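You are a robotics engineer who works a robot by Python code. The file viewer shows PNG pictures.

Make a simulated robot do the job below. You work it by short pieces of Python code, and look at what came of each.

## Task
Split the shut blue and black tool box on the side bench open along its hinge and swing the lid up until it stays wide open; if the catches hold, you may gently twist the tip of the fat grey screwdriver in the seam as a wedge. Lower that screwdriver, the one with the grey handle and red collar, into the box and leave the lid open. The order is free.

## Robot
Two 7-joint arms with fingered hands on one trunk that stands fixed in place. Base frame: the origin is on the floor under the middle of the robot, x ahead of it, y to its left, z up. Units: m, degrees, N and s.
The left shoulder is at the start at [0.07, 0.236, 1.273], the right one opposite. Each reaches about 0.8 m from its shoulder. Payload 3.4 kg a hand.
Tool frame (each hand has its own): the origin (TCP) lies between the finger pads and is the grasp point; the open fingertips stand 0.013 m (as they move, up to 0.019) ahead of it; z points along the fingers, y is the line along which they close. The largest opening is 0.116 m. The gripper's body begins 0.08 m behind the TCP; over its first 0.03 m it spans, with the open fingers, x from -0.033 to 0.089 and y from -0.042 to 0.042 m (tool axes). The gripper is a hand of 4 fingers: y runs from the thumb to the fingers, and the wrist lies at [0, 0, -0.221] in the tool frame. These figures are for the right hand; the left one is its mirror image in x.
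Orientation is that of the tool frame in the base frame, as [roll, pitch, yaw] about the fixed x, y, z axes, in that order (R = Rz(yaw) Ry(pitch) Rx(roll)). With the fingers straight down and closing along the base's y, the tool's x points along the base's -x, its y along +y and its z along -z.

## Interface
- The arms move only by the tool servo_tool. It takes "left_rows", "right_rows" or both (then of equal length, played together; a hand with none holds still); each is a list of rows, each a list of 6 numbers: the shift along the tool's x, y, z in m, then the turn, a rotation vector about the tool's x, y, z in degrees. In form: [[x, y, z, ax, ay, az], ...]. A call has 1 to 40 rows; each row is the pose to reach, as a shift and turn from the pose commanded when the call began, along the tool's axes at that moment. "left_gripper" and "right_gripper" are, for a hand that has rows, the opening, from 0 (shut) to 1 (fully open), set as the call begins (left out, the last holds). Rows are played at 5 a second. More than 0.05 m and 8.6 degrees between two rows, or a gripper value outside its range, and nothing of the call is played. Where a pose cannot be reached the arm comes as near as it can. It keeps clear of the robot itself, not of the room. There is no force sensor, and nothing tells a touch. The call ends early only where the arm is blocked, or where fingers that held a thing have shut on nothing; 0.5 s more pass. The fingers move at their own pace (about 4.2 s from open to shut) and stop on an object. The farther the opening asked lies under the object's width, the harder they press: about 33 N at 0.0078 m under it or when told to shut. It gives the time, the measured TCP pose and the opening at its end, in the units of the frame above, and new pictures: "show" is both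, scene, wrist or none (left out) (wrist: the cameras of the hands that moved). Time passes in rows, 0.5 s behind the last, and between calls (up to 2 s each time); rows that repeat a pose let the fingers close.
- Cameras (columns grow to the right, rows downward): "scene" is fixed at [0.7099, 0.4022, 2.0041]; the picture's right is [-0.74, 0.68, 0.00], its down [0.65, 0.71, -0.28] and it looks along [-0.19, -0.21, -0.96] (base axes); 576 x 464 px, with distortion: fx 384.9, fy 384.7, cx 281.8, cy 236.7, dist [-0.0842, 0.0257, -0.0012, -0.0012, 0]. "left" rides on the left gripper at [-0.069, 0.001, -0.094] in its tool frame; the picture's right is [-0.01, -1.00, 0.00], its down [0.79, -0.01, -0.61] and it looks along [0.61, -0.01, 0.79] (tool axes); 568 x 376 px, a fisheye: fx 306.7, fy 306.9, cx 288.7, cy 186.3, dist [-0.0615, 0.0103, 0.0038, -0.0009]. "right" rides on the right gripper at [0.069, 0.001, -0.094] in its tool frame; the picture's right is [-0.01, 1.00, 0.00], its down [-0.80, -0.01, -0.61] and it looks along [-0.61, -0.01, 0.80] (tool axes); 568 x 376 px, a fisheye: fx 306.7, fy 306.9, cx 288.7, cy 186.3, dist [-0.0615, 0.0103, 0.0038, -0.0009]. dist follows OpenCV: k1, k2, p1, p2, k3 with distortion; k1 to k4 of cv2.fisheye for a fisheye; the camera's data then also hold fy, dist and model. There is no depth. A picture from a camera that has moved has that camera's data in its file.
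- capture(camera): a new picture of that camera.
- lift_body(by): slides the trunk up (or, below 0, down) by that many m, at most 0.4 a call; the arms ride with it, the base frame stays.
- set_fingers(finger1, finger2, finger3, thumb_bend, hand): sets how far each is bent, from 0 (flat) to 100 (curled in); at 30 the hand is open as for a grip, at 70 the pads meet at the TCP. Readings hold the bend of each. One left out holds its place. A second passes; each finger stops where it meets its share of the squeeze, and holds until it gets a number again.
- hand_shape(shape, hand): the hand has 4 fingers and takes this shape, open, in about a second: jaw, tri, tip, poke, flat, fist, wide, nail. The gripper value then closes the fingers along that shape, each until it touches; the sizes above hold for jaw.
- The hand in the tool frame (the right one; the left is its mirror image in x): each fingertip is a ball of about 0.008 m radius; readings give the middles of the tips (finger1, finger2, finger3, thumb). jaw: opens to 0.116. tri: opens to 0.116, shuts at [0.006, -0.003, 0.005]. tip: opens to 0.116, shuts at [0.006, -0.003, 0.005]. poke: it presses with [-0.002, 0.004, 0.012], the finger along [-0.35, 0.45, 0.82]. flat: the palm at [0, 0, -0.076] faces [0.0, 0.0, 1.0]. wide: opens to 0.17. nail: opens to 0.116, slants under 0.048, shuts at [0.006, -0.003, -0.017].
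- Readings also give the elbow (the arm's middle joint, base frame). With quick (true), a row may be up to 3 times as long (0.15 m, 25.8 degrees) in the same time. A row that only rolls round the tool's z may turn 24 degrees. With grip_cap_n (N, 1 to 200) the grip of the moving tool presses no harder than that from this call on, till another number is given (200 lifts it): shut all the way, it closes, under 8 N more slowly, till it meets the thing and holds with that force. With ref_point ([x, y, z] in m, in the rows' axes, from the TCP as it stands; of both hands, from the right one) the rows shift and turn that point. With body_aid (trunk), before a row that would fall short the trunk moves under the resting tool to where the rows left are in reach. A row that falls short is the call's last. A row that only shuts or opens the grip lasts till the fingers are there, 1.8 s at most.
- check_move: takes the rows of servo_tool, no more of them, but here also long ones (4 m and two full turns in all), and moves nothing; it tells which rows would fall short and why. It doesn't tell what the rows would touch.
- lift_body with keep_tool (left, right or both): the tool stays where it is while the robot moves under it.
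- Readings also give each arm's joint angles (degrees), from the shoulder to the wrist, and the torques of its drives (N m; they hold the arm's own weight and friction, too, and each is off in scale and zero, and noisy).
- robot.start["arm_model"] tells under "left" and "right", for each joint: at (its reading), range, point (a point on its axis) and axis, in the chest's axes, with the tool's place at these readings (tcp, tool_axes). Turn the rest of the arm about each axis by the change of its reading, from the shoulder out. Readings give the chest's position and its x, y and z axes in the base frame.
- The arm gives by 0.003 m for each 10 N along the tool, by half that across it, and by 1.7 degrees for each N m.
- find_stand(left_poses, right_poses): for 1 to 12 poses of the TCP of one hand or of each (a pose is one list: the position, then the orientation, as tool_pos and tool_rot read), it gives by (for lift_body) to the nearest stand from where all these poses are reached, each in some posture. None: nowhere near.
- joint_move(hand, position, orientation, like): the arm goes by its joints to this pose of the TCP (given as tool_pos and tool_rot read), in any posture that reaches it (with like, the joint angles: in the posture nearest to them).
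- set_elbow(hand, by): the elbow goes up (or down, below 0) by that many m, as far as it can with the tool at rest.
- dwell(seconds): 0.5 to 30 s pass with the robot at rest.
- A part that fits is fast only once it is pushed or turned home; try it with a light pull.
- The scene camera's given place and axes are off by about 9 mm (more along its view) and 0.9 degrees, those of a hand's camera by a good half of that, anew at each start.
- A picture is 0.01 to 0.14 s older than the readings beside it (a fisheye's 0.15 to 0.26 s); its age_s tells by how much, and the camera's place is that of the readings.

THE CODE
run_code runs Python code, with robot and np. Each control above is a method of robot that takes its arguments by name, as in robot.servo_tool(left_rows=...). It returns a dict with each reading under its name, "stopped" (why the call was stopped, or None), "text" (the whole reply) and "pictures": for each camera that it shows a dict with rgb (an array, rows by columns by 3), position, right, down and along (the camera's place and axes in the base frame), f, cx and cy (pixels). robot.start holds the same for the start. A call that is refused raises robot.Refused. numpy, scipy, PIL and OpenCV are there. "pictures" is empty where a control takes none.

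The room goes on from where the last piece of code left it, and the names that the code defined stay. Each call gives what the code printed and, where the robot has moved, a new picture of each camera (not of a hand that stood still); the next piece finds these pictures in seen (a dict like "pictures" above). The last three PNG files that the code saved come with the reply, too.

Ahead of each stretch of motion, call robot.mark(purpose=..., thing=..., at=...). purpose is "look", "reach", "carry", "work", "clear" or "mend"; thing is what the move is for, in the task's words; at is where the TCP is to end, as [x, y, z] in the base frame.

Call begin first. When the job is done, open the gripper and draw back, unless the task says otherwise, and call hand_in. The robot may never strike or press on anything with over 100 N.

Request:
begin()

```text
The code runs in /workdir/runs/start0.
time: 0.0
left_tool_pos: [0.3359, 0.3566, 1.4327]
left_tool_rot: [-179.9, 0.0, 180.0]
left_finger_gap: 0.1157
left_shape: jaw
left_bend: [30.0, 30.0, 30.0, 30.0]
left_fingertips: [[-0.0184, 0.0661, 0.005], [0.0191, 0.0657, 0.005], [0.0188, -0.0653, 0.0056], [-0.0192, -0.0663, 0.0052]]
left_joint angles: [6.8, 144.7, 18.6, 80.4, -34.0, 115.2, -79.7]
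left_joint torques: [4.73, 5.09, 3.42, -3.74, 0.06, 0.01, 0.02]
left_elbow: [0.0722, 0.3906, 1.5038]
right_tool_pos: [0.3477, 0.0153, 1.3832]
right_tool_rot: [-179.9, 0.0, 180.0]
right_finger_gap: 0.1158
right_shape: jaw
right_bend: [30.0, 30.0, 30.0, 30.0]
right_fingertips: [[0.0188, 0.0663, 0.0048], [-0.0191, 0.0658, 0.005], [-0.0186, -0.066, 0.0051], [0.0183, -0.0664, 0.0045]]
right_joint angles: [143.0, 8.2, -93.6, 72.6, -39.8, 107.9, 161.1]
right_joint torques: [8.9, 3.42, 3.6, -3.75, 0.05, 0.06, -0.06]
right_elbow: [0.2368, -0.2467, 1.492]
trunk travel left (down, up): [-0.78, 0.16]
chest position: [0.0011, 0.0017, 1.2737]
chest axes: [[1.0, 0.0002, -0.0018], [-0.0002, 1.0, -0.0012], [0.0018, 0.0012, 1.0]]
at 0 s; pictures: scene, right, left
```

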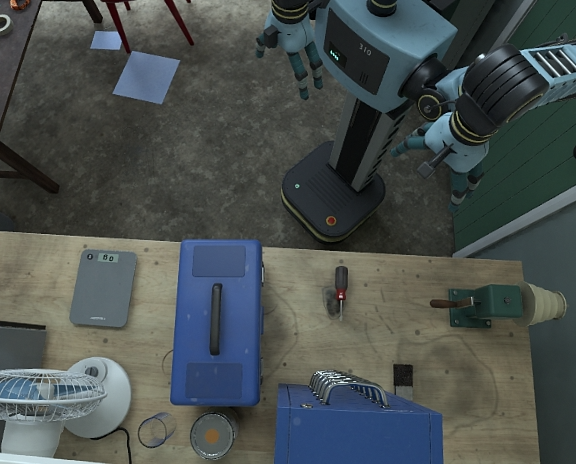

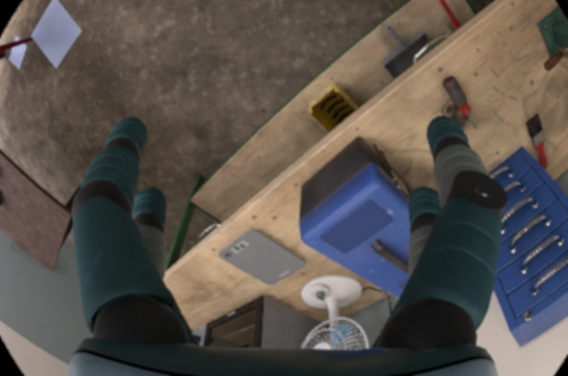

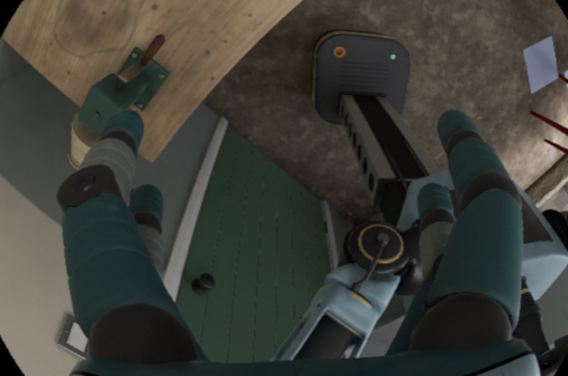

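```python
import cv2, json
from PIL import Image
S=robot.start
print(S.keys())
print(S['arm_model'])
for k,p in S['pictures'].items():
    print(k,{a:b for a,b in p.items() if a!='rgb'})
def crop(p,box,s,name):
    im=Image.fromarray(p['rgb'] if isinstance(p,dict) else p).crop(box)
    im=im.resize((int(im.width*s),int(im.height*s)),Image.BICUBIC); im.save(name)
P=S['pictures']
crop(P['scene'],(150,220,390,440),4.5,'a.png')
crop(P['right'],(280,50,520,310),4,'b.png')
```

```text
dict_keys(['stopped', 'text', 'time', 'left_tool_pos', 'left_tool_rot', 'left_finger_gap', 'left_shape', 'left_bend', 'left_fingertips', 'left_joint angles', 'left_joint torques', 'left_elbow', 'right_tool_pos', 'right_tool_rot', 'right_finger_gap', 'right_shape', 'right_bend', 'right_fingertips', 'right_joint angles', 'right_joint torques', 'right_elbow', 'trunk travel left (down, up)', 'chest position', 'chest axes', 'pictures', 'arm_model'])
{'left': {'at': [6.82, 144.71, 18.65, 80.39, -34.04, 115.21, -79.74], 'range': [[-66.0, 170.0], [-23.0, 147.0], [-147.0, 147.0], [2.0, 144.0], [-164.0, 164.0], [-115.0, 115.0], [-172.0, 172.0]], 'point': [[0.0677, 0.1677, 0.0004], [0.0677, 0.2346, 0.0005], [0.0597, 0.2819, 0.067], [0.0671, 0.3849, 0.2308], [0.1463, 0.3868, 0.2939], [0.3298, 0.3535, 0.3823], [0.33, 0.3535, 0.3273]], 'axis': [[0.0, -1.0, -0.0012], [0.9927, -0.0001, 0.1206], [0.0984, -0.5768, -0.8109], [0.3834, 0.7739, -0.504], [-0.889, 0.1614, -0.4285], [0.1776, 0.9841, 0.0022], [-0.0031, -0.0016, 1.0]], 'slides': [False, False, False, False, False, False, False], 'tcp': [0.3305, 0.3538, 0.1609], 'tool_axes': [[-1.0, -0.0004, -0.0031], [-0.0004, 1.0, 0.0016], [0.0031, 0.0016, -1.0]]}, 'right': {'at': [142.97, 8.23, -93.61, 72.61, -39.81, 107.9, 161.08], 'range': [[-66.0, 170.0], [-23.0, 147.0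], [-147.0, 147.0], [2.0, 144.0], [-164.0, 164.0], [-115.0, 115.0], [-172.0, 172.0]], 'point': [[0.0677, -0.1707, 0.0], [0.0677, -0.2376, -0.0001], [0.1165, -0.2494, 0.0648], [0.2343, -0.2486, 0.2185], [0.2793, -0.1737, 0.2696], [0.3428, 0.0119, 0.3337], [0.3429, 0.0121, 0.2787]], 'axis': [[0.0, -1.0, -0.0012], [0.7994, 0.0007, -0.6009], [0.5947, -0.144, 0.791], [-0.7923, 0.0616, 0.6069], [0.3077, 0.8994, 0.3103], [-0.9459, 0.3244, -0.0022], [0.0031, 0.0022, -1.0]], 'slides': [False, False, False, False, False, False, False], 'tcp': [0.3435, 0.0124, 0.1122], 'tool_axes': [[-1.0, 0.0002, -0.0031], [0.0002, 1.0, 0.0022], [0.0031, 0.0022, -1.0]]}}
scene {'position': array([0.7099, 0.4022, 2.0041]), 'right': array([-0.7358,  0.6772,  0.    ]), 'down': array([ 0.6499,  0.7062, -0.2807]), 'along': array([-0.1901, -0.2065, -0.9598]), 'f': 384.9, 'cx': 281.8, 'cy': 236.7, 'fy': 384.7, 'dist': array([-0.0842,  0.0257, -0.0012, -0.0012,  0.    ]), 'model': 'radial', 'age_s': 0.113}
right {'position': array([0.2795, 0.017 , 1.4784]), 'right': array([1.02e-02, 1.00e+00, 1.00e-04]), 'down': array([ 0.7949, -0.0081,  0.6067]), 'along': array([ 0.6067, -0.0062, -0.7949]), 'f': 306.7, 'cx': 288.7, 'cy': 186.3, 'fy': 306.9, 'dist': array([-0.0615,  0.0103,  0.0038, -0.0009]), 'model': 'fisheye', 'age_s': 0.206}
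left {'position': array([0.4054, 0.356 , 1.5265]), 'right': array([ 0.0093, -1.    ,  0.0018]), 'down': array([-0.7943, -0.0063,  0.6075]), 'along': array([-0.6075, -0.007 , -0.7943]), 'f': 306.7, 'cx': 288.7, 'cy': 186.3, 'fy': 306.9, 'dist': array([-0.0615,  0.0103,  0.0038, -0.0009]), 'model': 'fisheye', 'age_s': 0.261}
at 0 s; pictures: a.png, b.png
```

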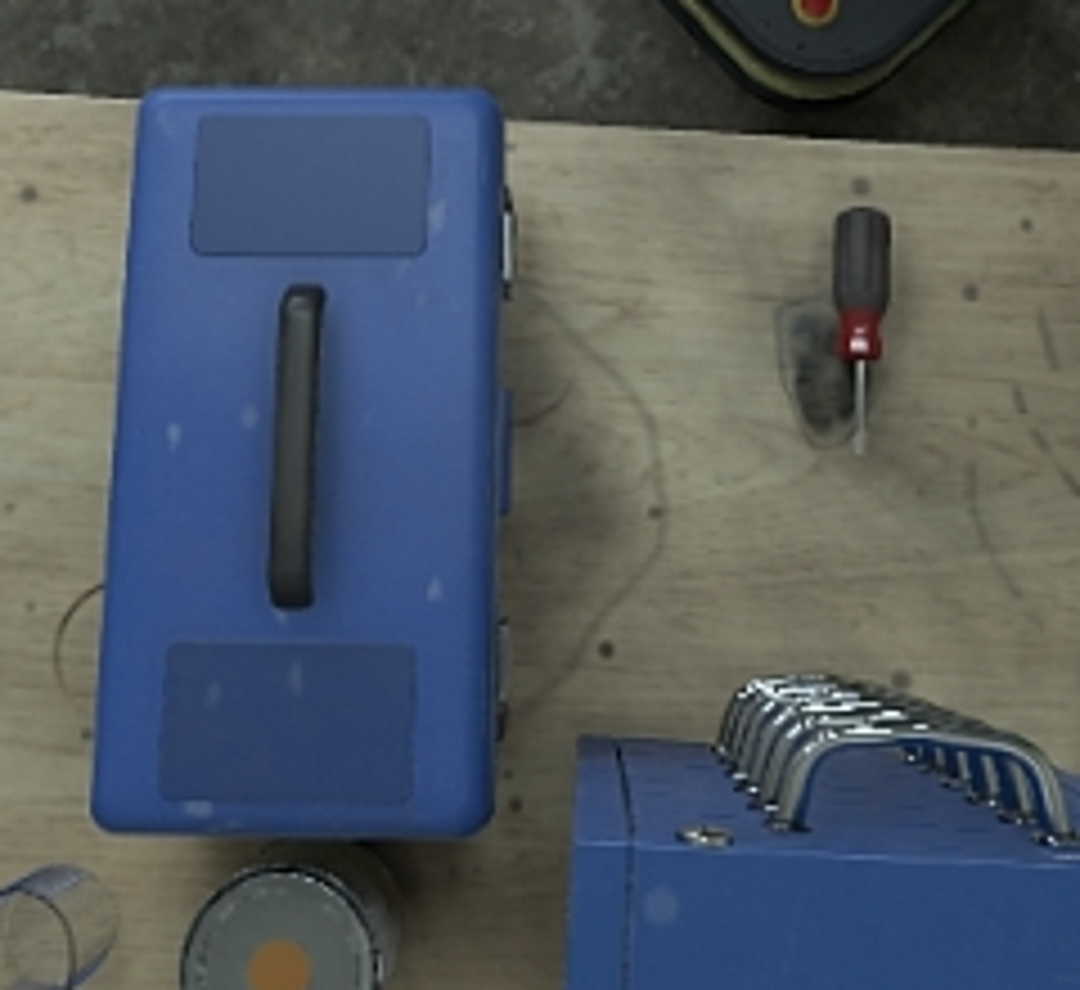

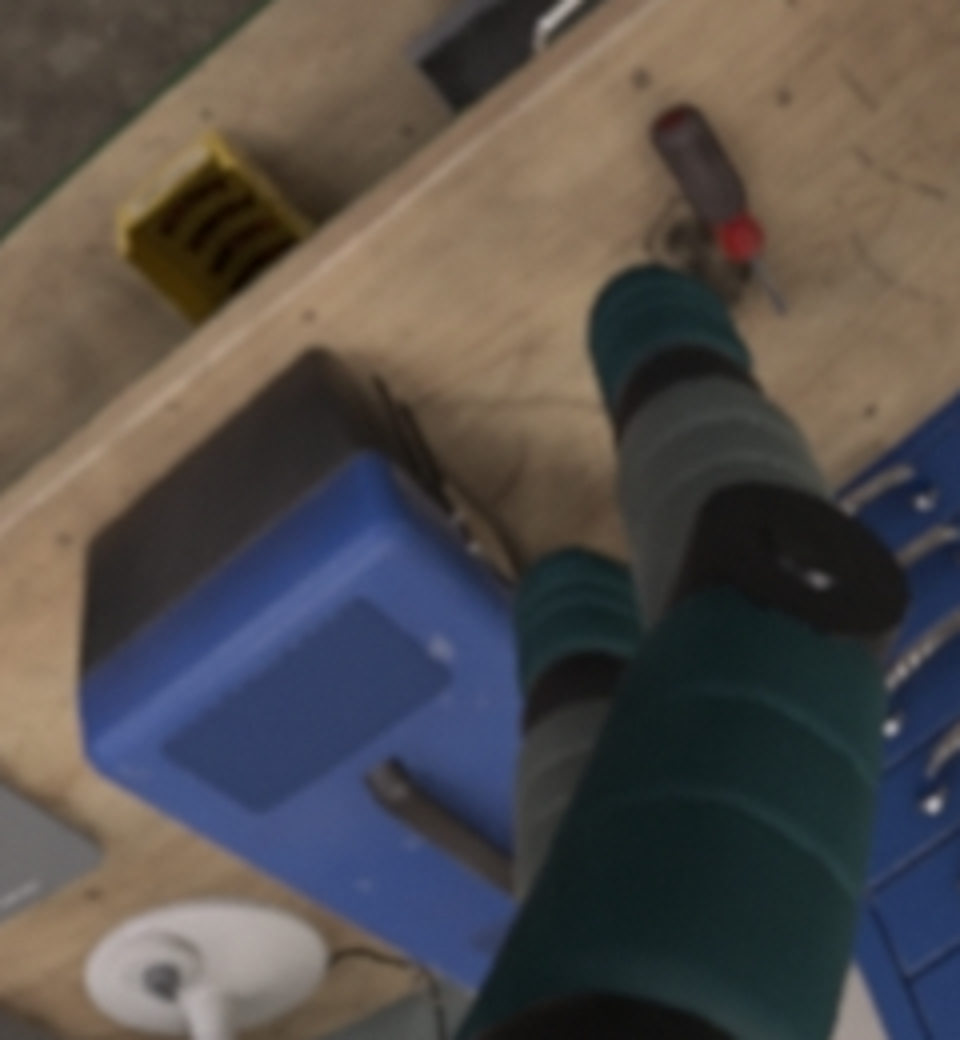

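```python
from scipy.spatial.transform import Rotation as Rot
np.set_printoptions(precision=4,suppress=True,linewidth=150)
def Kof(p): return np.array([[p['f'],0,p['cx']],[0,p['fy'],p['cy']],[0,0,1.]])
def Rof(p):
    M=np.array([p['right'],p['down'],p['along']],float).T
    u,s,vt=np.linalg.svd(M); return u@vt
def ray(p,uv):
    a=np.array(uv,float).reshape(1,1,2)
    if p['model']=='fisheye': n=cv2.fisheye.undistortPoints(a,Kof(p),np.array(p['dist'],float))
    else: n=cv2.undistortPoints(a,Kof(p),np.array(p['dist'],float))
    d=Rof(p)@np.array([*n.ravel(),1.]); return np.array(p['position'],float),d/np.linalg.norm(d)
def proj(p,X):
    X=np.atleast_2d(np.array(X,float)); c=(X-p['position'])@Rof(p)
    if p['model']=='fisheye':
        r=np.hypot(c[:,0],c[:,1]); th=np.arctan2(r,c[:,2]); k=p['dist']
        td=th*(1+k[0]*th**2+k[1]*th**4+k[2]*th**6+k[3]*th**8)
        return np.c_[p['cx']+p['f']*td*c[:,0]/r,p['cy']+p['fy']*td*c[:,1]/r]
    return cv2.projectPoints(c,np.zeros(3),np.zeros(3),Kof(p),np.array(p['dist'],float))[0].reshape(-1,2)
def onz(p,uv,z):
    o,d=ray(p,uv); return o+d*(z-o[2])/d[2]
def tri(*obs):
    A=np.zeros((3,3));b=np.zeros(3);rs=[ray(p,uv) for p,uv in obs]
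    for o,d in rs:
        M=np.eye(3)-np.outer(d,d);A+=M;b+=M@o
    X=np.linalg.solve(A,b)
    return X,[round(float(np.linalg.norm(np.cross(X-o,d))),4) for o,d in rs]
sa=lambda x,y:(150+x/4.5-.5,220+y/4.5-.5)
rb=lambda x,y:(280+x/4-.5,50+y/4-.5)
sc,rc,lc=P['scene'],P['right'],P['left']
for n,a,b in [('knot1',(861,186),(641,77)),('knot2',(970,292),(784,98)),('knot3',(901,680),(870,410)),('tip',(859,454),(786,311)),('collar',(860,340),(741,238)),('butt',(862,210),(674,118)),('handle end',(303,295),(387,778)),('panel c1',(430,118),(362,597)),('panel c2',(197,118),(160,747)),('panel c3',(190,254),(259,815)),('panel c4',(426,254),(455,680)),('knot4',(29,192),(65,540)),('mark',(437,213),(439,647))]:
    print(n,*tri((sc,sa(*a)),(rc,rb(*b))))
```

```text
knot1 [0.4141 0.3354 0.8964] [0.0019, 0.0019]
knot2 [0.4117 0.4335 0.8967] [0.0017, 0.0017]
knot3 [0.6136 0.5737 0.8959] [0.0005, 0.0005]
tip [0.5388 0.4576 0.9143] [0.0003, 0.0003]
collar [0.4915 0.4063 0.922 ] [0.0022, 0.0022]
butt [0.4297 0.3485 0.9164] [0.0014, 0.0014]
handle end [0.7255 0.1873 1.0851] [0.0006, 0.0006]
panel c1 [0.611  0.1567 1.0797] [0.0022, 0.0022]
panel c2 [0.7051 0.071  1.0786] [0.0004, 0.0004]
panel c3 [0.7568 0.1266 1.0788] [0.0011, 0.0011]
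panel c4 [0.663  0.2124 1.0796] [0.0025, 0.0025]
knot4 [ 0.7982 -0.0076  0.8401] [0.0486, 0.0486]
mark [0.6432 0.1997 1.0782] [0.0019, 0.0019]
at 0 s; pictures: none, as the robot has not moved
```

```python
a=np.radians(47.3);U=np.array([np.cos(a),np.sin(a),0]);N=np.array([-np.sin(a),np.cos(a),0]);Z=np.array([0,0,1.])
B=np.array([U,N,Z]).T
def bf(X): return np.array(X)@B
def wf(x): return B@np.array(x,float)
for n,a_,z in [('near edge',(320,88),1.065),('far edge',(290,837),1.065),('back1',(137,120),1.06),('back2',(92,800),1.06),('front1',(503,130),1.04),('front2',(495,800),1.04),('lip1',(513,392),1.03),('lip2',(511,513),1.03),('catch1a',(515,190),1.0),('catch1b',(515,297),1.0),('catch2a',(508,620),1.0),('catch2b',(505,740),1.0),('h1',(303,285),1.095),('h2',(291,607),1.095),('chestL',(580,738),.897),('can',(280,975),1.0),('butt',(862,208),.915),('collar0',(861,312),.915),('collar1',(860,360),.915),('tip',(859,454),.915),('hl',(834,260),.915),('hr',(891,260),.915)]:
    X=onz(sc,sa(*a_),z); print(n,X,bf(X))
for n,uv in [('scale',(137,253)),('scale',(127,327)),('fanbase',(131,395)),('edge',(100,237)),('edge',(500,260)),('brush',(403,365)),('crank',(432,303)),('green',(450,290)),('green',(450,327))]:
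    X=onz(sc,uv,.897); print(n,X,bf(X))
for n,a_ in [('base front near',(318,348)),('base back near',(92,545))]:
    X=onz(rc,rb(*a_),.897); print(n,X,bf(X))
print(bf([0.07,.236,1.273]),bf([0.07,-.236,1.273]))
# several pictures averaged
def avg(cam,n=6):
    ps=[robot.capture(camera=cam)['pictures'][cam] for i in range(n)]
    p=dict(ps[-1]); p['rgb']=np.mean([q['rgb'] for q in ps],0).round().astype(np.uint8); return p
sc=avg('scene');rc=avg('right')
def crop(p,box,s,name,g=1):
    r=p['rgb'] if isinstance(p,dict) else p
    r=(255*(r/255.)**g).astype(np.uint8)
    im=Image.fromarray(r).crop(box)
    im=im.resize((int(im.width*s),int(im.height*s)),Image.BICUBIC); im.save(name)
crop(sc,(235,235,295,410),6,'a.png',.7)
crop(rc,(335,125,425,215),10,'b.png',.6)
```

```text
near edge [0.6426 0.0994 1.065 ] [ 0.5088 -0.4048  1.065 ]
far edge [0.9113 0.3918 1.065 ] [ 0.906 -0.404  1.065]
back1 [0.7311 0.0418 1.06  ] [ 0.5265 -0.509   1.06  ]
back2 [0.9771 0.3095 1.06  ] [ 0.8901 -0.5081  1.06  ]
front1 [0.5794 0.182  1.04  ] [ 0.5267 -0.3024  1.04  ]
front2 [0.8249 0.4499 1.04  ] [ 0.8901 -0.3012  1.04  ]
lip1 [0.6747 0.2962 1.03  ] [ 0.6753 -0.295   1.03  ]
lip2 [0.7198 0.3447 1.03  ] [ 0.7415 -0.2952  1.03  ]
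catch1a [0.5932 0.2051 1.    ] [ 0.553  -0.2969  1.    ]
catch1b [0.6359 0.2527 1.    ] [ 0.617 -0.296  1.   ]
catch2a [0.7606 0.3855 1.    ] [ 0.7991 -0.2975  1.    ]
catch2b [0.8047 0.4321 1.    ] [ 0.8633 -0.2983  1.    ]
h1 [0.7216 0.1861 1.095 ] [ 0.6261 -0.4041  1.095 ]
h2 [0.8328 0.3082 1.095 ] [ 0.7913 -0.4031  1.095 ]
chestL [0.7801 0.4651 0.897 ] [ 0.8708 -0.2579  0.897 ]
can [0.9751 0.4412 1.    ] [ 0.9855 -0.4174  1.    ]
butt [0.4273 0.3484 0.915 ] [ 0.5458 -0.0778  0.915 ]
collar0 [0.4753 0.3956 0.915 ] [ 0.6131 -0.081   0.915 ]
collar1 [0.4972 0.4167 0.915 ] [ 0.6434 -0.0828  0.915 ]
tip [0.5387 0.4577 0.915 ] [ 0.7017 -0.0855  0.915 ]
hl [0.4644 0.3602 0.915 ] [ 0.5797 -0.097   0.915 ]
hr [0.4376 0.385  0.915 ] [ 0.5797 -0.0605  0.915 ]
scale [ 0.8439 -0.0917  0.897 ] [ 0.5049 -0.6824  0.897 ]
scale [0.9969 0.063  0.897 ] [ 0.7224 -0.6899  0.897 ]
fanbase [1.1003 0.2174 0.897 ] [ 0.9059 -0.6611  0.897 ]
edge [ 0.8989 -0.21    0.897 ] [ 0.4553 -0.803   0.897 ]
edge [0.0545 0.6659 0.897 ] [0.5264 0.4115 0.897 ]
brush [0.4945 0.6657 0.897 ] [0.8246 0.0881 0.897 ]
crank [0.306  0.6065 0.897 ] [0.6532 0.1864 0.897 ]
green [0.238  0.6183 0.897 ] [0.6158 0.2444 0.897 ]
green [0.3188 0.6887 0.897 ] [0.7224 0.2327 0.897 ]
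base front near [0.5881 0.1673 0.897 ] [ 0.5218 -0.3187  0.897 ]
base back near [0.7219 0.0454 0.897 ] [ 0.5229 -0.4998  0.897 ]
[0.2209 0.1086 1.273 ] [-0.126  -0.2115  1.273 ]
at 0 s; pictures: a.png, b.png
```

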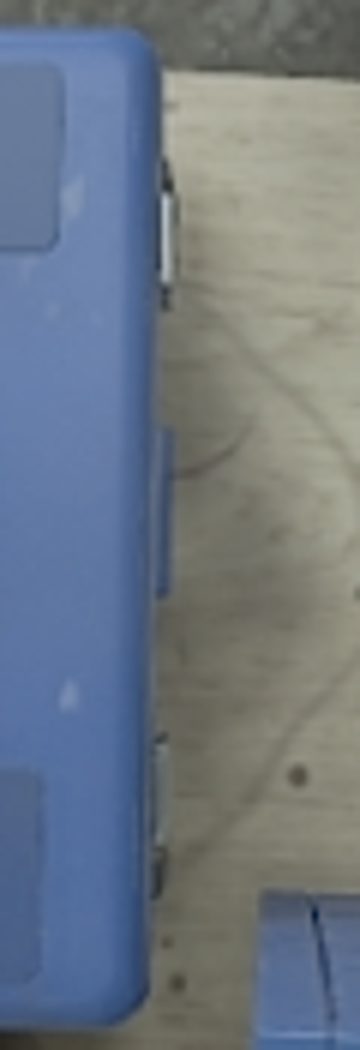

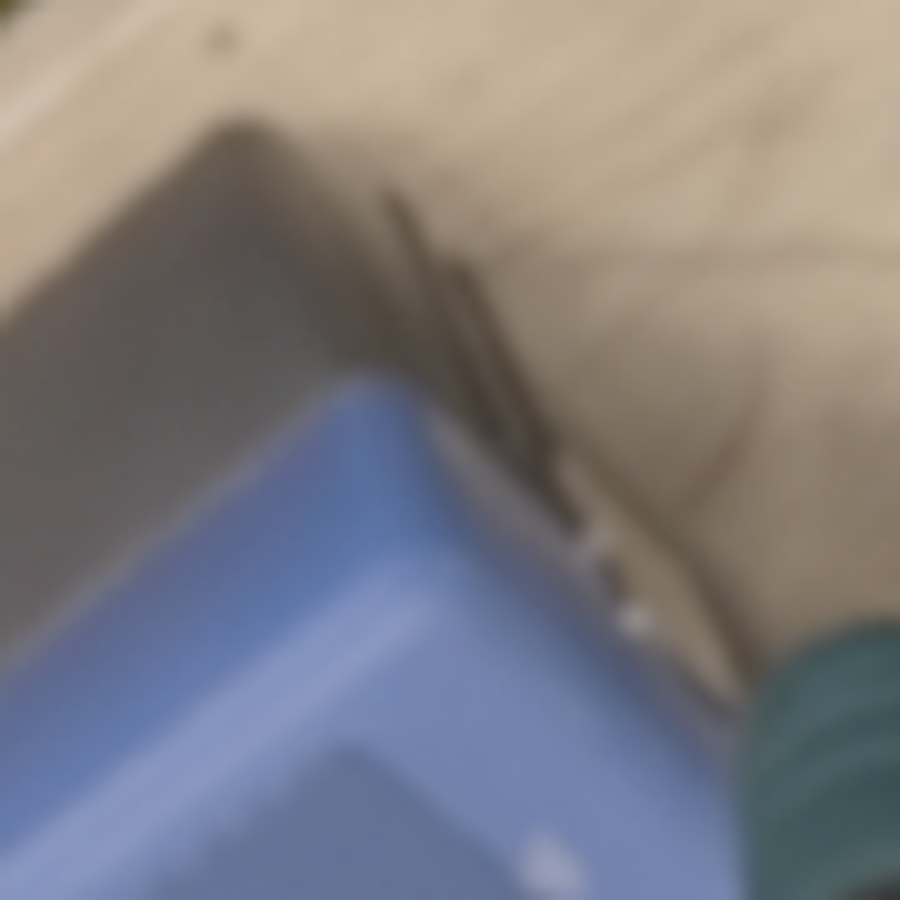

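```python
from scipy.optimize import least_squares
AM=S['arm_model']
def fk(h,q,chest=None,pts=False):
    m=AM[h]; R=np.eye(3); t=np.zeros(3); PP=[]
    for i in range(7):
        p=np.array(m['point'][i]);ax=np.array(m['axis'][i]);ax=ax/np.linalg.norm(ax)
        PP.append(R@p+t)
        Ri=Rot.from_rotvec(ax*np.radians(q[i]-m['at'][i])).as_matrix()
        t=t+R@(p-Ri@p); R=R@Ri
    c=np.array(S['chest position']).copy()
    if chest is not None: c[2]=chest
    pos=R@np.array(m['tcp'])+t+c; Rt=R@np.array(m['tool_axes']).T
    return (pos,Rt,np.array(PP)+c) if pts else (pos,Rt)
def ik(h,pos,Rt,q0,chest=None,w=1e-4):
    rg=np.array(AM[h]['range']); q0=np.clip(np.array(q0,float),rg[:,0]+.5,rg[:,1]-.5)
    def f(q):
        p,R=fk(h,q,chest); return np.r_[(p-pos)*5,Rot.from_matrix(R@Rt.T).as_rotvec(),w*(q-q0)]
    r=least_squares(f,q0,bounds=(rg[:,0],rg[:,1])); e=f(r.x)
    return r.x,np.linalg.norm(e[:3])/5,np.degrees(np.linalg.norm(e[3:6]))
def RR(ax,deg): ax=np.array(ax,float); return Rot.from_rotvec(ax/np.linalg.norm(ax)*np.radians(deg)).as_matrix()
def frame(x=None,y=None,z=None):
    z=np.array(z,float);z/=np.linalg.norm(z)
    if x is not None:
        x=np.array(x,float);x=x-z*(x@z);x/=np.linalg.norm(x);y=np.cross(z,x)
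    else:
        y=np.array(y,float);y=y-z*(y@z);y/=np.linalg.norm(y);x=np.cross(y,z)
    return np.array([x,y,z]).T
eul=lambda R:Rot.from_matrix(R).as_euler('xyz',degrees=True)
mat=lambda e:Rot.from_euler('xyz',e,degrees=True).as_matrix()
def sols(h,pos,Rt,chest=None,n=25):
    rg=np.array(AM[h]['range']);rs=np.random.RandomState(0);out=[]
    for i in range(n):
        q,e,ea=ik(h,pos,Rt,rs.uniform(rg[:,0],rg[:,1]),chest,1e-5)
        if e<.002 and ea<1: out.append((np.min(np.minimum(q-rg[:,0],rg[:,1]-q)),q,fk(h,q,chest,True)[2][3]))
    out.sort(key=lambda a:-a[0]); return out
Rg=frame(x=U,z=-Z)
for name,pos,Rt in [('grasp',wf([.585,-.08,.917]),Rg),('pry',wf([.70,-.19,1.03]),frame(x=-N,z=-Z-.25*N)),('pry45',wf([.70,-.19,1.03]),RR(N,-45)@frame(x=-N,z=-Z-.25*N)),('in',wf([.62,-.39,.93]),frame(x=U,z=-Z+.2*U-.2*N))]:
    print(name,robot.find_stand(left_poses=[[*pos,*eul(Rt)]])['text'])
    for m,q,el in sols('left',pos,Rt,1.2)[:6]: print('  ',round(m),q.round(0),el)
```

```text
grasp by: 0.0
   34 [ 83.  73. -93. 100.  87. -81. -15.] [0.1767 0.4889 1.187 ]
   25 [ 53.  70. -57. 100.  78. -90. -16.] [0.171  0.4852 1.1436]
   13 [  32.   60.  -28.  100.   66. -102.  -20.] [0.1688 0.4668 1.0888]
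   10 [  29.   57.  -22.  100.   63. -105.  -22.] [0.1693 0.4589 1.0741]
   10 [  38.   65.  -37.  100. -109.   97.  162.] [0.169  0.4764 1.1113]
   3 [  24.   47.  -11.  100.   53. -112.  -27.] [0.1731 0.4328 1.0389]
pry by: 0.0
   36 [ 103.   48. -107.   54.  -70.   79.   51.] [0.27   0.4195 1.2401]
   27 [ 110.   46. -120.   54.  -60.   75.   49.] [0.2704 0.4143 1.2579]
   19 [  77.   44.  -51.   54. -107.   96.   52.] [0.2798 0.4098 1.1689]
   15 [ 91.  -8.  82.  54. 108.  96.   3.] [0.3435 0.2267 1.2094]
   15 [95. -8. 91. 54. 99. 93.  2.] [0.3423 0.2257 1.2265]
   13 [  70.   38.  -33.   54.   58. -102. -131.] [0.2879 0.3933 1.1461]
pry45 by: 0.0
   37 [  62.   61.  -58.  101.   36.  -78. -101.] [0.2116 0.4637 1.1412]
   35 [  56.   59.  -50.  101.   34.  -80. -104.] [0.2117 0.459  1.1257]
   35 [  54.   58.  -48.  101.   33.  -80. -105.] [0.2118 0.4572 1.1208]
   29 [  40.   47.  -28.  101.   23.  -86. -116.] [0.2146 0.4291 1.0694]
   24 [  32.   24.   -5.  101.    3.  -91. -137.] [0.2267 0.3473 1.0046]
   24 [  32.   12.    4.  101.   -7.  -91. -148.] [0.2354 0.2963 0.9901]
in by: None
   9 [ 81.   0. -53.  11.  49. -72. -32.] [0.3415 0.2139 1.1731]
   9 [ 79.  -7.  24.  11. 154.  73. 141.] [0.3415 0.2139 1.1731]
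   9 [ 80.  -1. -41.  11.  37. -72. -33.] [0.3415 0.2139 1.1731]
   9 [ 80.  -0. -51.  11.  47. -72. -32.] [0.3415 0.2139 1.1731]
   9 [ 80.  -0. -44.  11.  41. -72. -33.] [0.3415 0.2139 1.1731]
   9 [ 79.  -1. -38.  11.  34. -73. -33.] [0.3415 0.2139 1.1731]
at 0 s; pictures: scene
```

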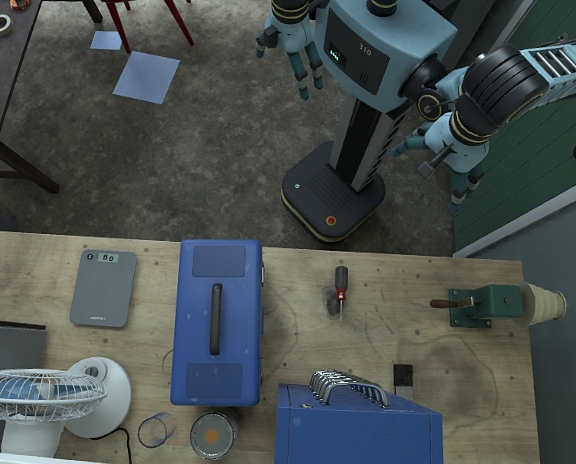

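```python
from scipy.interpolate import CubicSpline, PchipInterpolator
from scipy.spatial.transform import RotationSpline, Slerp
last=S
CMD={h:(np.array(S[h+'_tool_pos']),mat(S[h+'_tool_rot'])) for h in('left','right')}
def meas(h,r=None):
    r=r or last; return np.array(r[h+'_tool_pos']),mat(r[h+'_tool_rot'])
def path(h,wps,v=.03,w=6.5,n=None,start=None):
    W=[start or CMD[h]]+list(wps)
    d=[max(np.linalg.norm(b[0]-a[0])/v,np.degrees(Rot.from_matrix(b[1]@a[1].T).magnitude())/w,1e-3) for a,b in zip(W,W[1:])]
    T=np.r_[0,np.cumsum(d)]
    n=n or max(2,int(np.ceil(T[-1]*1.15))+1)
    t=np.arange(1,n+1)/n; k=.18
    s=np.where(t<k,t*t/(2*k),np.where(t>1-k,1-k-(1-t)**2/(2*k),t-k/2))/(1-k)*T[-1]
    s=np.clip(s,0,T[-1])
    ps=PchipInterpolator(T,np.array([a[0] for a in W]))(s)
    Rs=Rot.from_matrix(np.array([a[1] for a in W]))
    Rs=(Slerp(T,Rs) if len(W)==2 else RotationSpline(T,Rs))(s).as_matrix()
    return list(zip(ps,Rs))
def rows(h,ps):
    p0,R0=CMD[h]
    return [[*map(float,R0.T@(p-p0)),*map(float,np.degrees(Rot.from_matrix(R0.T@R).as_rotvec()))] for p,R in ps]
def chk(**k):
    print(robot.check_move(**{h+'_rows':rows(h,ps) for h,ps in k.items()})['text'])
def rep(h,r=None):
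    r=r or last;p,R=meas(h,r)
    print(h,'bf',bf(p),'err',bf(p-CMD[h][0]),'roterr',bf(np.degrees(Rot.from_matrix(R@CMD[h][1].T).as_rotvec())).round(1),'gap',r[h+'_finger_gap'],'bend',r[h+'_bend'],'\n q',r[h+'_joint angles'],'tq',r[h+'_joint torques'],'chest',r['chest position'][2])
def go(left=None,right=None,**k):
    global last
    hs={h:ps for h,ps in(('left',left),('right',right)) if ps is not None}
    r=robot.servo_tool(**{h+'_rows':rows(h,ps) for h,ps in hs.items()},**k); last=r
    for h,ps in hs.items(): CMD[h]=ps[-1]; rep(h)
    print('t',r['time'],'stopped',r['stopped'])
    if r['stopped']: print(r['text'])
    return r
hd=RR(Z,15)@(-N)
R1=frame(x=hd,z=-Z*np.cos(np.radians(30))+hd*np.sin(np.radians(30)))
p1=wf([.65,-.14,1.06])
pl=path('left',[(p1,R1)],w=7.5)
print(len(pl));chk(left=pl)
q=S['left_joint angles']
for p,R in pl[::3]+pl[-1:]:
    q,e,ea=ik('left',p,R,q,None,2e-3);print(bf(p),bf(R[:,0]),q.round(),round(e,4))
```

```text
25
every row is in reach
left fingertips at the last pose, as now bent (base frame): [[0.499, 0.331, 1.046], [0.528, 0.315, 1.065], [0.59, 0.432, 1.065], [0.56, 0.448, 1.046]]
[ 0.4907 -0.0058  1.4307] [-0.6884  0.7254  0.001 ] [  6. 145.  18.  80. -34. 115. -79.] 0.0
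[ 0.5038 -0.0167  1.4004] [-0.8237  0.5666  0.0215] [  5. 144.  14.  83. -32. 109. -69.] 0.0005
[ 0.527  -0.0363  1.3463] [-0.9696  0.2298  0.0837] [  3. 143.   7.  87. -28.  98. -51.] 0.0008
[ 0.5504 -0.0561  1.2918] [-0.9758 -0.1355  0.1714] [ -0. 142.  -0.  91. -24.  86. -34.] 0.0007
[ 0.5738 -0.0758  1.2373] [-0.8395 -0.4712  0.2707] [ -4. 141.  -6.  94. -19.  72. -19.] 0.0007
[ 0.5973 -0.0956  1.1827] [-0.5811 -0.7265  0.3668] [-10. 141. -10.  97. -14.  57.  -5.] 0.0006
[ 0.6207 -0.1153  1.1282] [-0.2398 -0.8628  0.445 ] [-19. 142. -11.  98.  -7.  43.   9.] 0.0006
[ 0.6422 -0.1334  1.0782] [ 0.1019 -0.8653  0.4908] [-29. 143. -10.  98.   1.  30.  21.] 0.0007
[ 0.65 -0.14  1.06] [ 0.2241 -0.8365  0.5   ] [-33. 144.  -9.  97.   4.  26.  26.] 0.0003
[ 0.65 -0.14  1.06] [ 0.2241 -0.8365  0.5   ] [-33. 144.  -9.  97.   4.  25.  26.] 0.0
at 0 s; pictures: scene
```

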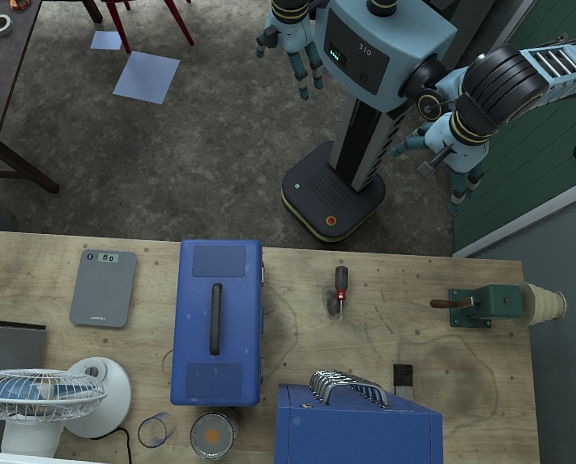

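```python
robot.mark(purpose='reach',thing='the blue and black tool box, its front seam',at=p1.tolist())
r=go(left=pl)
L1=avg('left')
crop(L1,(120,60,460,340),3.5,'a.png',.7)
```

```text
left bf [ 0.6497 -0.14    1.0603] err [-0.0003 -0.      0.0003] roterr [-0.  -0.  -0.2] gap 0.1157 bend [30.0, 30.0, 30.0, 30.0] 
 q [-29.9, 137.4, -5.2, 98.4, -15.0, 25.8, 40.6] tq [9.49, 6.41, 4.14, -3.73, 0.15, -0.21, 0.02] chest 1.2725
t 6.4 stopped None
at 6 s; pictures: scene, left, a.png
```

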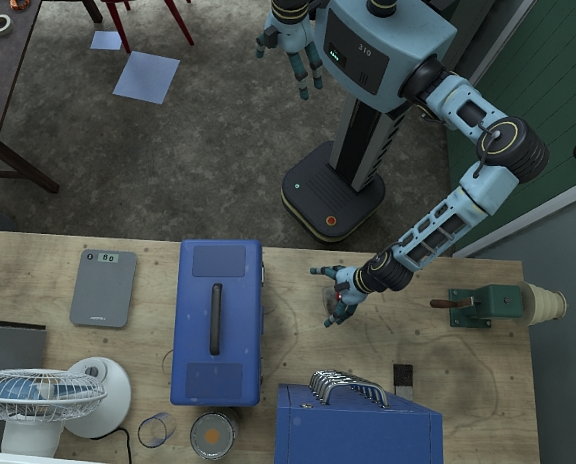

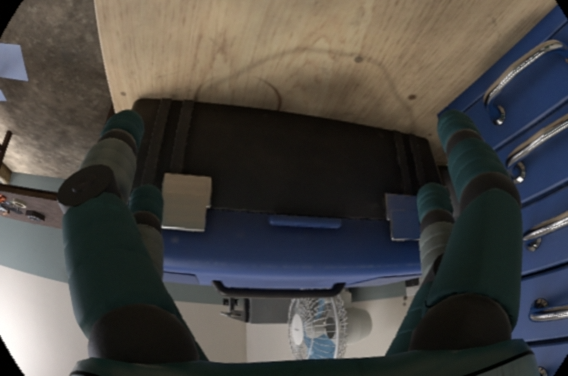

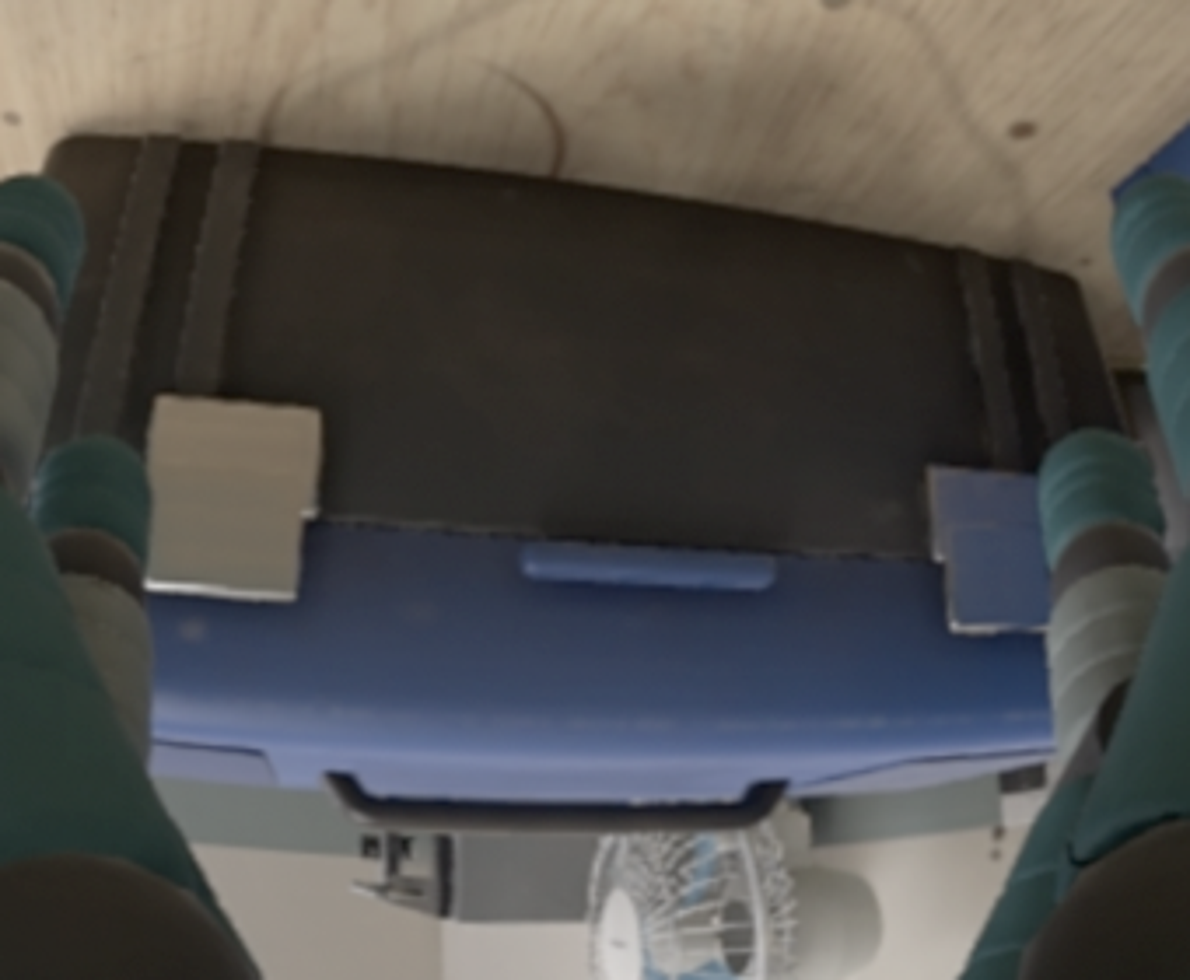

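```python
la=lambda x,y:(120+x/3.5-.5,60+y/3.5-.5)
print(bf(L1['position']))
for n,a_,b in [('knot',(606,650),(1022,130)),('knot',(656,512),(835,0)),('lip1',(513,392),(522,567)),('lip2',(511,513),(775,577)),('latch1',(515,280),(297,595)),('chest',(580,738),(1113,190))]:
    X,e=tri((sc,sa(*a_)),(L1,la(*b)));print(n,bf(X),e)
def rect(p,o,ex,ey,xr,yr,s,name=None,g=.6,grid=.01):
    xs=np.arange(xr[0],xr[1],1/s);ys=np.arange(yr[1],yr[0],-1/s)
    X,Y=np.meshgrid(xs,ys);W=o+X[...,None]*ex+Y[...,None]*ey
    uv=proj(p,W.reshape(-1,3)).reshape(*X.shape,2).astype(np.float32)
    im=cv2.remap(p['rgb'],uv[...,0],uv[...,1],cv2.INTER_CUBIC);im=(255*(im/255.)**g).astype(np.uint8).copy()
    for x in np.arange(np.ceil(xr[0]/grid)*grid,xr[1],grid):
        c=int(round((x-xr[0])*s));cv2.line(im,(c,0),(c,10),(255,255,0),1);cv2.putText(im,'%d'%round(x*1000),(c-12,22),0,.35,(255,255,0))
    for y in np.arange(np.ceil(yr[0]/grid)*grid,yr[1],grid):
        c=int(round((yr[1]-y)*s));cv2.line(im,(0,c),(10,c),(255,255,0),1);cv2.putText(im,'%d'%round(y*1000),(12,c+4),0,.35,(255,255,0))
    if name: Image.fromarray(im).save(name)
    return im
rect(L1,N*-.305,U,Z,(.48,.94),(.88,1.14),2500,'a.png',.5,.02)
crop(L1,(250,195,360,240),10,'b.png',.5)
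```

```text
[ 0.6213 -0.0361  1.1076]
knot [ 0.8199 -0.2416  0.8921] [0.0008, 0.0008]
knot [ 0.736  -0.2108  0.8935] [0.0002, 0.0002]
lip1 [ 0.6741 -0.2952  1.0313] [0.0013, 0.0013]
lip2 [ 0.7423 -0.2948  1.0294] [0.001, 0.001]
latch1 [ 0.6154 -0.294   1.0446] [0.0009, 0.0009]
chest [ 0.8724 -0.2568  0.8918] [0.0016, 0.0016]
at 6 s; pictures: a.png, b.png
```

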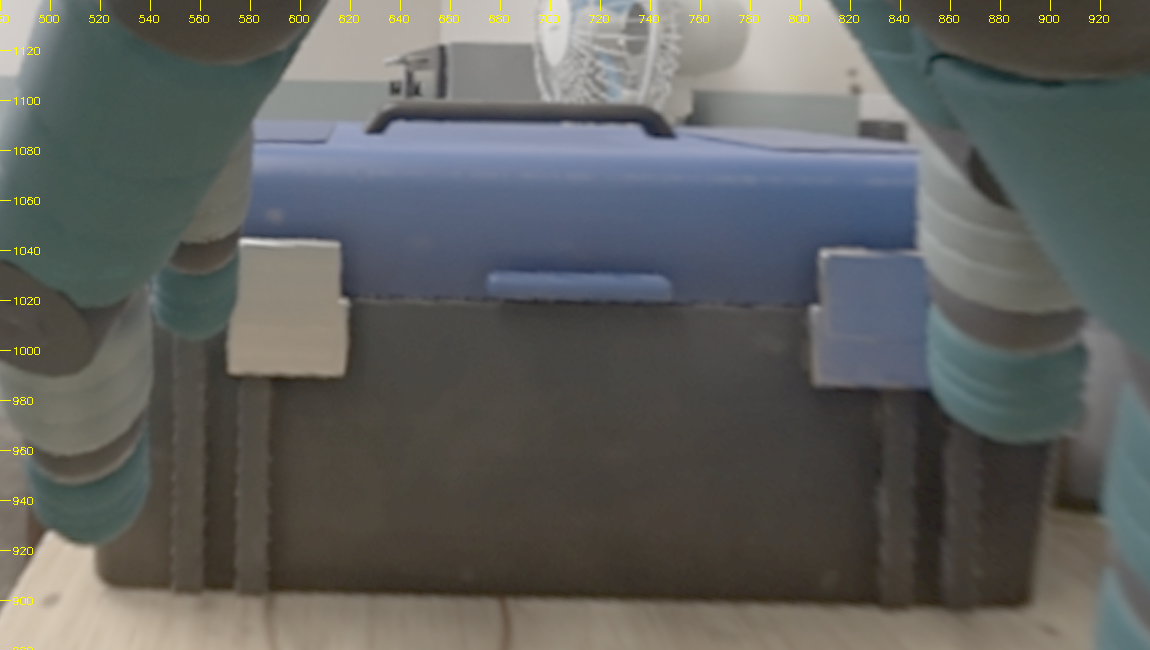

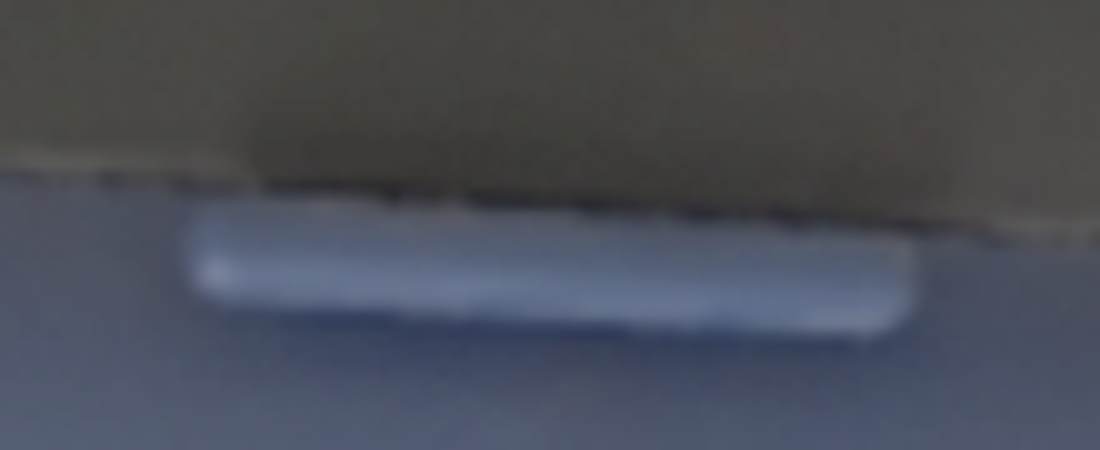

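```python
def RL(yaw,tilt):
    hd=RR(Z,yaw)@(-N); t=np.radians(tilt)
    return frame(x=hd*np.cos(t)+Z*np.sin(t),z=-Z*np.cos(t)+hd*np.sin(t))
Rh=RL(0,75); tipT=np.array([.019,0,.005])
def tp(b,R,t=None): return (wf(b)-R@(tipT if t is None else t),R)
pl=path('left',[tp([.70,-.265,1.008],Rh)],w=4)
pl2=path('left',[tp([.70,-.297,1.008],Rh),tp([.70,-.297,1.03],Rh)],start=pl[-1])
print(len(pl));chk(left=pl+pl2)
q=last['left_joint angles']
for p,R in (pl+pl2)[::3]:
    q,e,ea=ik('left',p,R,q,None,2e-3);print(bf(p),q.round(),round(e,4),bf(fk('left',q,None,True)[2][[3,5]]).ravel())
```

```text
15
left hand would fall short: row 11, 12, 13, 14, 15, 16, 17, 18, 19 (row 11: joint 1 at its end (1 is at the shoulder); short by 0.009 m and 3.0 degrees; another posture of the arm reaches the last pose; with body_aid the robot looks for a place from which the rows are in reach)
left fingertips at the last pose, as now bent (base frame): [[0.639, 0.271, 0.993], [0.647, 0.265, 1.03], [0.736, 0.362, 1.03], [0.729, 0.368, 0.993]]
[ 0.6508 -0.1417  1.059 ] [-32. 136.  -4.  97. -15.  26.  40.] 0.0002 [ 0.4468  0.1437  1.4264  0.6219 -0.0323  1.2494]
[ 0.6608 -0.1648  1.0451] [-39. 126.   5.  93. -15.  23.  31.] 0.001 [ 0.466   0.1659  1.3842  0.633  -0.0266  1.2168]
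[ 0.673  -0.1929  1.0283] [-56. 117.  25.  87.  -9.  22.  15.] 0.0029 [ 0.4812  0.1786  1.3274  0.6482 -0.0247  1.1734]
[ 0.6852 -0.2211  1.0114] [-66. 122.  26.  78.  28.  28. -20.] 0.0127 [ 0.4894  0.149   1.3149  0.6636 -0.0289  1.1389]
[ 0.697  -0.2483  0.9951] [-66. 137.   8.  76.  72.  42. -49.] 0.0339 [ 0.4886  0.09    1.3312  0.661  -0.0354  1.1132]
[ 0.7    -0.2709  0.9909] [-66. 145.   2.  77.  87.  46. -56.] 0.0443 [ 0.4822  0.0573  1.3397  0.6511 -0.053   1.1111]
[ 0.7    -0.2873  1.0129] [-66. 147.   2.  75.  88.  47. -54.] 0.0378 [ 0.4794  0.0473  1.3421  0.6545 -0.068   1.1208]
at 6 s; pictures: scene
```

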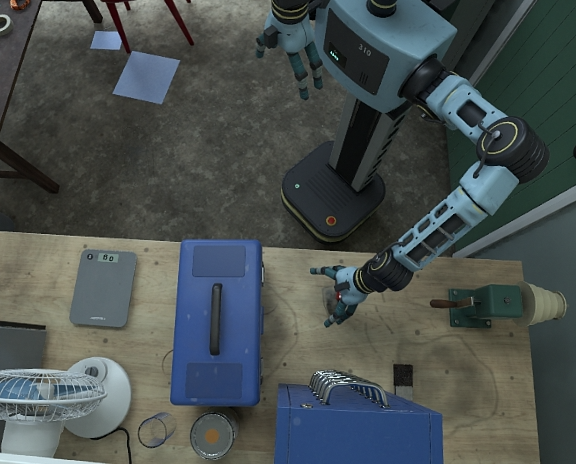

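```python
q0=np.array(last['left_joint angles'])
tgt=tp([.70,-.255,1.008],Rh)
ss=sols('left',*tgt,None,120)
HP=np.array([[x,y,z] for x in(-.033,.033) for y in(-.074,.074) for z in(.013,-.06)]+[[-.089,y,z] for y in(-.03,.03) for z in(-.08,-.12)])
res=[]
for m,q,el in ss:
    tr=[fk('left',q0+(q-q0)*s) for s in np.linspace(0,1,21)]
    pp=np.array([bf(p) for p,R in tr]);al=np.concatenate([bf(p+HP@R.T) for p,R in tr])
    ln=np.linalg.norm(np.diff(pp,axis=0),axis=1).sum()
    res.append((ln,m,q,al.min(0),al.max(0),bf(el)))
res.sort(key=lambda a:a[0])
for a_ in res[:25]: print(round(a_[0],3),round(a_[1]),a_[2].round(),a_[3].round(3),a_[4].round(3),a_[5].round(2))
```

```text
0.476 47 [ 33.  38. -14.  49. -64.  57.   2.] [ 0.559 -0.266  0.926] [0.863 0.117 1.198] [0.44 0.11 1.11]
0.476 47 [ 34.  40. -20.  49. -58.  55.   0.] [ 0.559 -0.266  0.926] [0.862 0.12  1.193] [0.44 0.12 1.11]
0.477 47 [ 35.  41. -22.  49. -56.  54.  -0.] [ 0.559 -0.266  0.926] [0.862 0.122 1.191] [0.44 0.12 1.11]
0.478 47 [ 33.  35.  -9.  49. -70.  59.   3.] [ 0.559 -0.266  0.926] [0.864 0.115 1.203] [0.43 0.11 1.1 ]
0.482 47 [ 36.  44. -29.  49. -49.  52.  -2.] [ 0.559 -0.266  0.926] [0.862 0.127 1.187] [0.45 0.13 1.12]
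0.482 47 [ 37.  44. -30.  49. -48.  52.  -2.] [ 0.559 -0.266  0.926] [0.861 0.127 1.187] [0.45 0.13 1.12]
0.486 47 [ 38.  45. -34.  49. -44.  51.  -4.] [ 0.559 -0.266  0.926] [0.861 0.13  1.185] [0.45 0.13 1.13]
0.5 47 [ 33.  28.   6.  49. -85.  65.   4.] [ 0.559 -0.266  0.926] [0.868 0.112 1.221] [0.42 0.09 1.09]
0.501 47 [ 33.  28.   6.  49. -86.  65.   4.] [ 0.559 -0.266  0.926] [0.868 0.112 1.221] [0.42 0.09 1.09]
0.504 47 [ 43.  49. -48.  49. -30.  48.  -9.] [ 0.559 -0.266  0.924] [0.86  0.142 1.179] [0.46 0.13 1.14]
0.515 47 [ 46.  51. -55.  49. -23.  47. -11.] [ 0.559 -0.266  0.922] [0.859 0.148 1.177] [0.47 0.13 1.15]
0.515 47 [ 33.  26.  11.  49. -91.  68.   4.] [ 0.559 -0.266  0.926] [0.871 0.113 1.23 ] [0.42 0.08 1.09]
0.52 47 [ 33.  25.  13.  49. -93.  68.   4.] [ 0.559 -0.266  0.926] [0.873 0.114 1.232] [0.42 0.08 1.08]
0.523 47 [ 48.  51. -60.  49. -18.  47. -13.] [ 0.559 -0.266  0.92 ] [0.858 0.152 1.176] [0.47 0.13 1.16]
0.525 47 [ 48.  52. -61.  49. -17.  47. -14.] [ 0.559 -0.266  0.92 ] [0.858 0.153 1.175] [0.47 0.13 1.16]
0.528 47 [ 49.  52. -63.  49. -16.  47. -14.] [ 0.559 -0.266  0.919] [0.858 0.155 1.175] [0.47 0.13 1.16]
0.53 47 [ 50.  52. -64.  49. -14.  46. -15.] [ 0.559 -0.266  0.918] [0.858 0.156 1.174] [0.47 0.13 1.16]
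0.533 47 [ 51.  52. -66.  49. -13.  46. -15.] [ 0.559 -0.266  0.917] [0.857 0.158 1.174] [0.47 0.13 1.16]
0.541 47 [ 53.  53. -71.  49.  -9.  46. -17.] [ 0.559 -0.266  0.915] [0.856 0.161 1.173] [0.47 0.13 1.17]
0.548 43 [  34.   21.   20.   49. -100.   72.    4.] [ 0.559 -0.266  0.926] [0.879 0.117 1.246] [0.41 0.06 1.08]
0.554 47 [ 56.  53. -78.  49.  -2.  46. -20.] [ 0.559 -0.266  0.911] [0.854 0.168 1.17 ] [0.48 0.13 1.18]
0.562 47 [ 58.  54. -83.  49.   2.  46. -22.] [ 0.559 -0.266  0.908] [0.853 0.171 1.169] [0.48 0.13 1.18]
0.563 47 [ 59.  54. -84.  49.   3.  46. -22.] [ 0.559 -0.266  0.907] [0.852 0.172 1.168] [0.48 0.13 1.18]
0.565 47 [ 59.  54. -84.  49.   3.  46. -22.] [ 0.559 -0.266  0.907] [0.852 0.172 1.168] [0.48 0.13 1.18]
0.58 47 [ 64.  54. -93.  49.  11.  46. -25.] [ 0.559 -0.266  0.9  ] [0.848 0.179 1.167] [0.48 0.13 1.19]
at 6 s; pictures: none, as the robot has not moved
```

```python
from scipy.optimize import minimize
def ev(q):
    tr=[fk('left',q0+(q-q0)*s) for s in np.linspace(0,1,9)]
    pp=np.array([bf(p) for p,R in tr]+[bf(tgt[0])]);al=np.concatenate([bf(p+HP@R.T) for p,R in tr])
    Rs=[R for p,R in tr]+[tgt[1]]
    ang=sum(Rot.from_matrix(b@a.T).magnitude() for a,b in zip(Rs,Rs[1:]))
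    return np.linalg.norm(np.diff(pp,axis=0),axis=1).sum(),ang,al.min(0),al.max(0),pp
def cost(q):
    ln,ang,mn,mx,pp=ev(q)
    return ln+.1*ang+20*(max(0,mx[0]-.785)+max(0,.935-mn[2])+max(0,-.25-mn[1]))
out=[]
for st in ([20,75,-30,90,-40,50,0],[0,75,-10,100,-60,50,0],[40,70,-60,90,-10,50,0]):
    o=minimize(cost,st,method='Powell',bounds=[(-10,120),(20,76),(-120,60),(20,130),(-140,140),(10,105),(-150,150)],options={'maxfev':2500})
    ln,ang,mn,mx,pp=ev(o.x);print(o.x.round(),ln,np.degrees(ang),mn,mx);print(pp);out.append(o)
```

```text
[-10.  62.  10.  99. -71.  41.  37.] 0.16049668183891624 50.255842762651476 [ 0.5594 -0.1903  1.0111] [0.7265 0.0225 1.1381]
[[ 0.646  -0.1375  1.0648]
 [ 0.6454 -0.1329  1.0662]
 [ 0.645  -0.13    1.0673]
 [ 0.6448 -0.1287  1.0679]
 [ 0.6451 -0.1291  1.0679]
 [ 0.6457 -0.131   1.0672]
 [ 0.6465 -0.1345  1.0655]
 [ 0.6473 -0.1397  1.063 ]
 [ 0.6479 -0.1467  1.0594]
 [ 0.7    -0.2453  0.9909]]
[ 59.  76. -38.  93.  -4.  72.  19.] 0.8662849595536204 147.20205059982518 [ 0.4151 -0.2265  1.0366] [0.7384 0.0399 1.4291]
[[ 0.646  -0.1375  1.0648]
 [ 0.6573 -0.1213  1.1116]
 [ 0.6565 -0.1124  1.1514]
 [ 0.6461 -0.1122  1.1875]
 [ 0.6277 -0.1197  1.2235]
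 [ 0.6018 -0.1323  1.2619]
 [ 0.5685 -0.1459  1.3039]
 [ 0.5276 -0.1568  1.3483]
 [ 0.4797 -0.1616  1.3928]
 [ 0.7    -0.2453  0.9909]]
[-10.  76.  -4.  94. -25.  31.   0.] 0.1840889645545279 50.373696553468925 [ 0.5594 -0.1903  1.0001] [0.7381 0.0286 1.1392]
[[ 0.646  -0.1375  1.0648]
 [ 0.6522 -0.1311  1.0682]
 [ 0.6566 -0.1263  1.0699]
 [ 0.6591 -0.1237  1.0701]
 [ 0.6597 -0.1235  1.0692]
 [ 0.6586 -0.1261  1.0676]
 [ 0.6559 -0.1316  1.0658]
 [ 0.6514 -0.1402  1.0644]
 [ 0.6454 -0.1518  1.0638]
 [ 0.7    -0.2453  0.9909]]
at 6 s; pictures: none, as the robot has not moved
```

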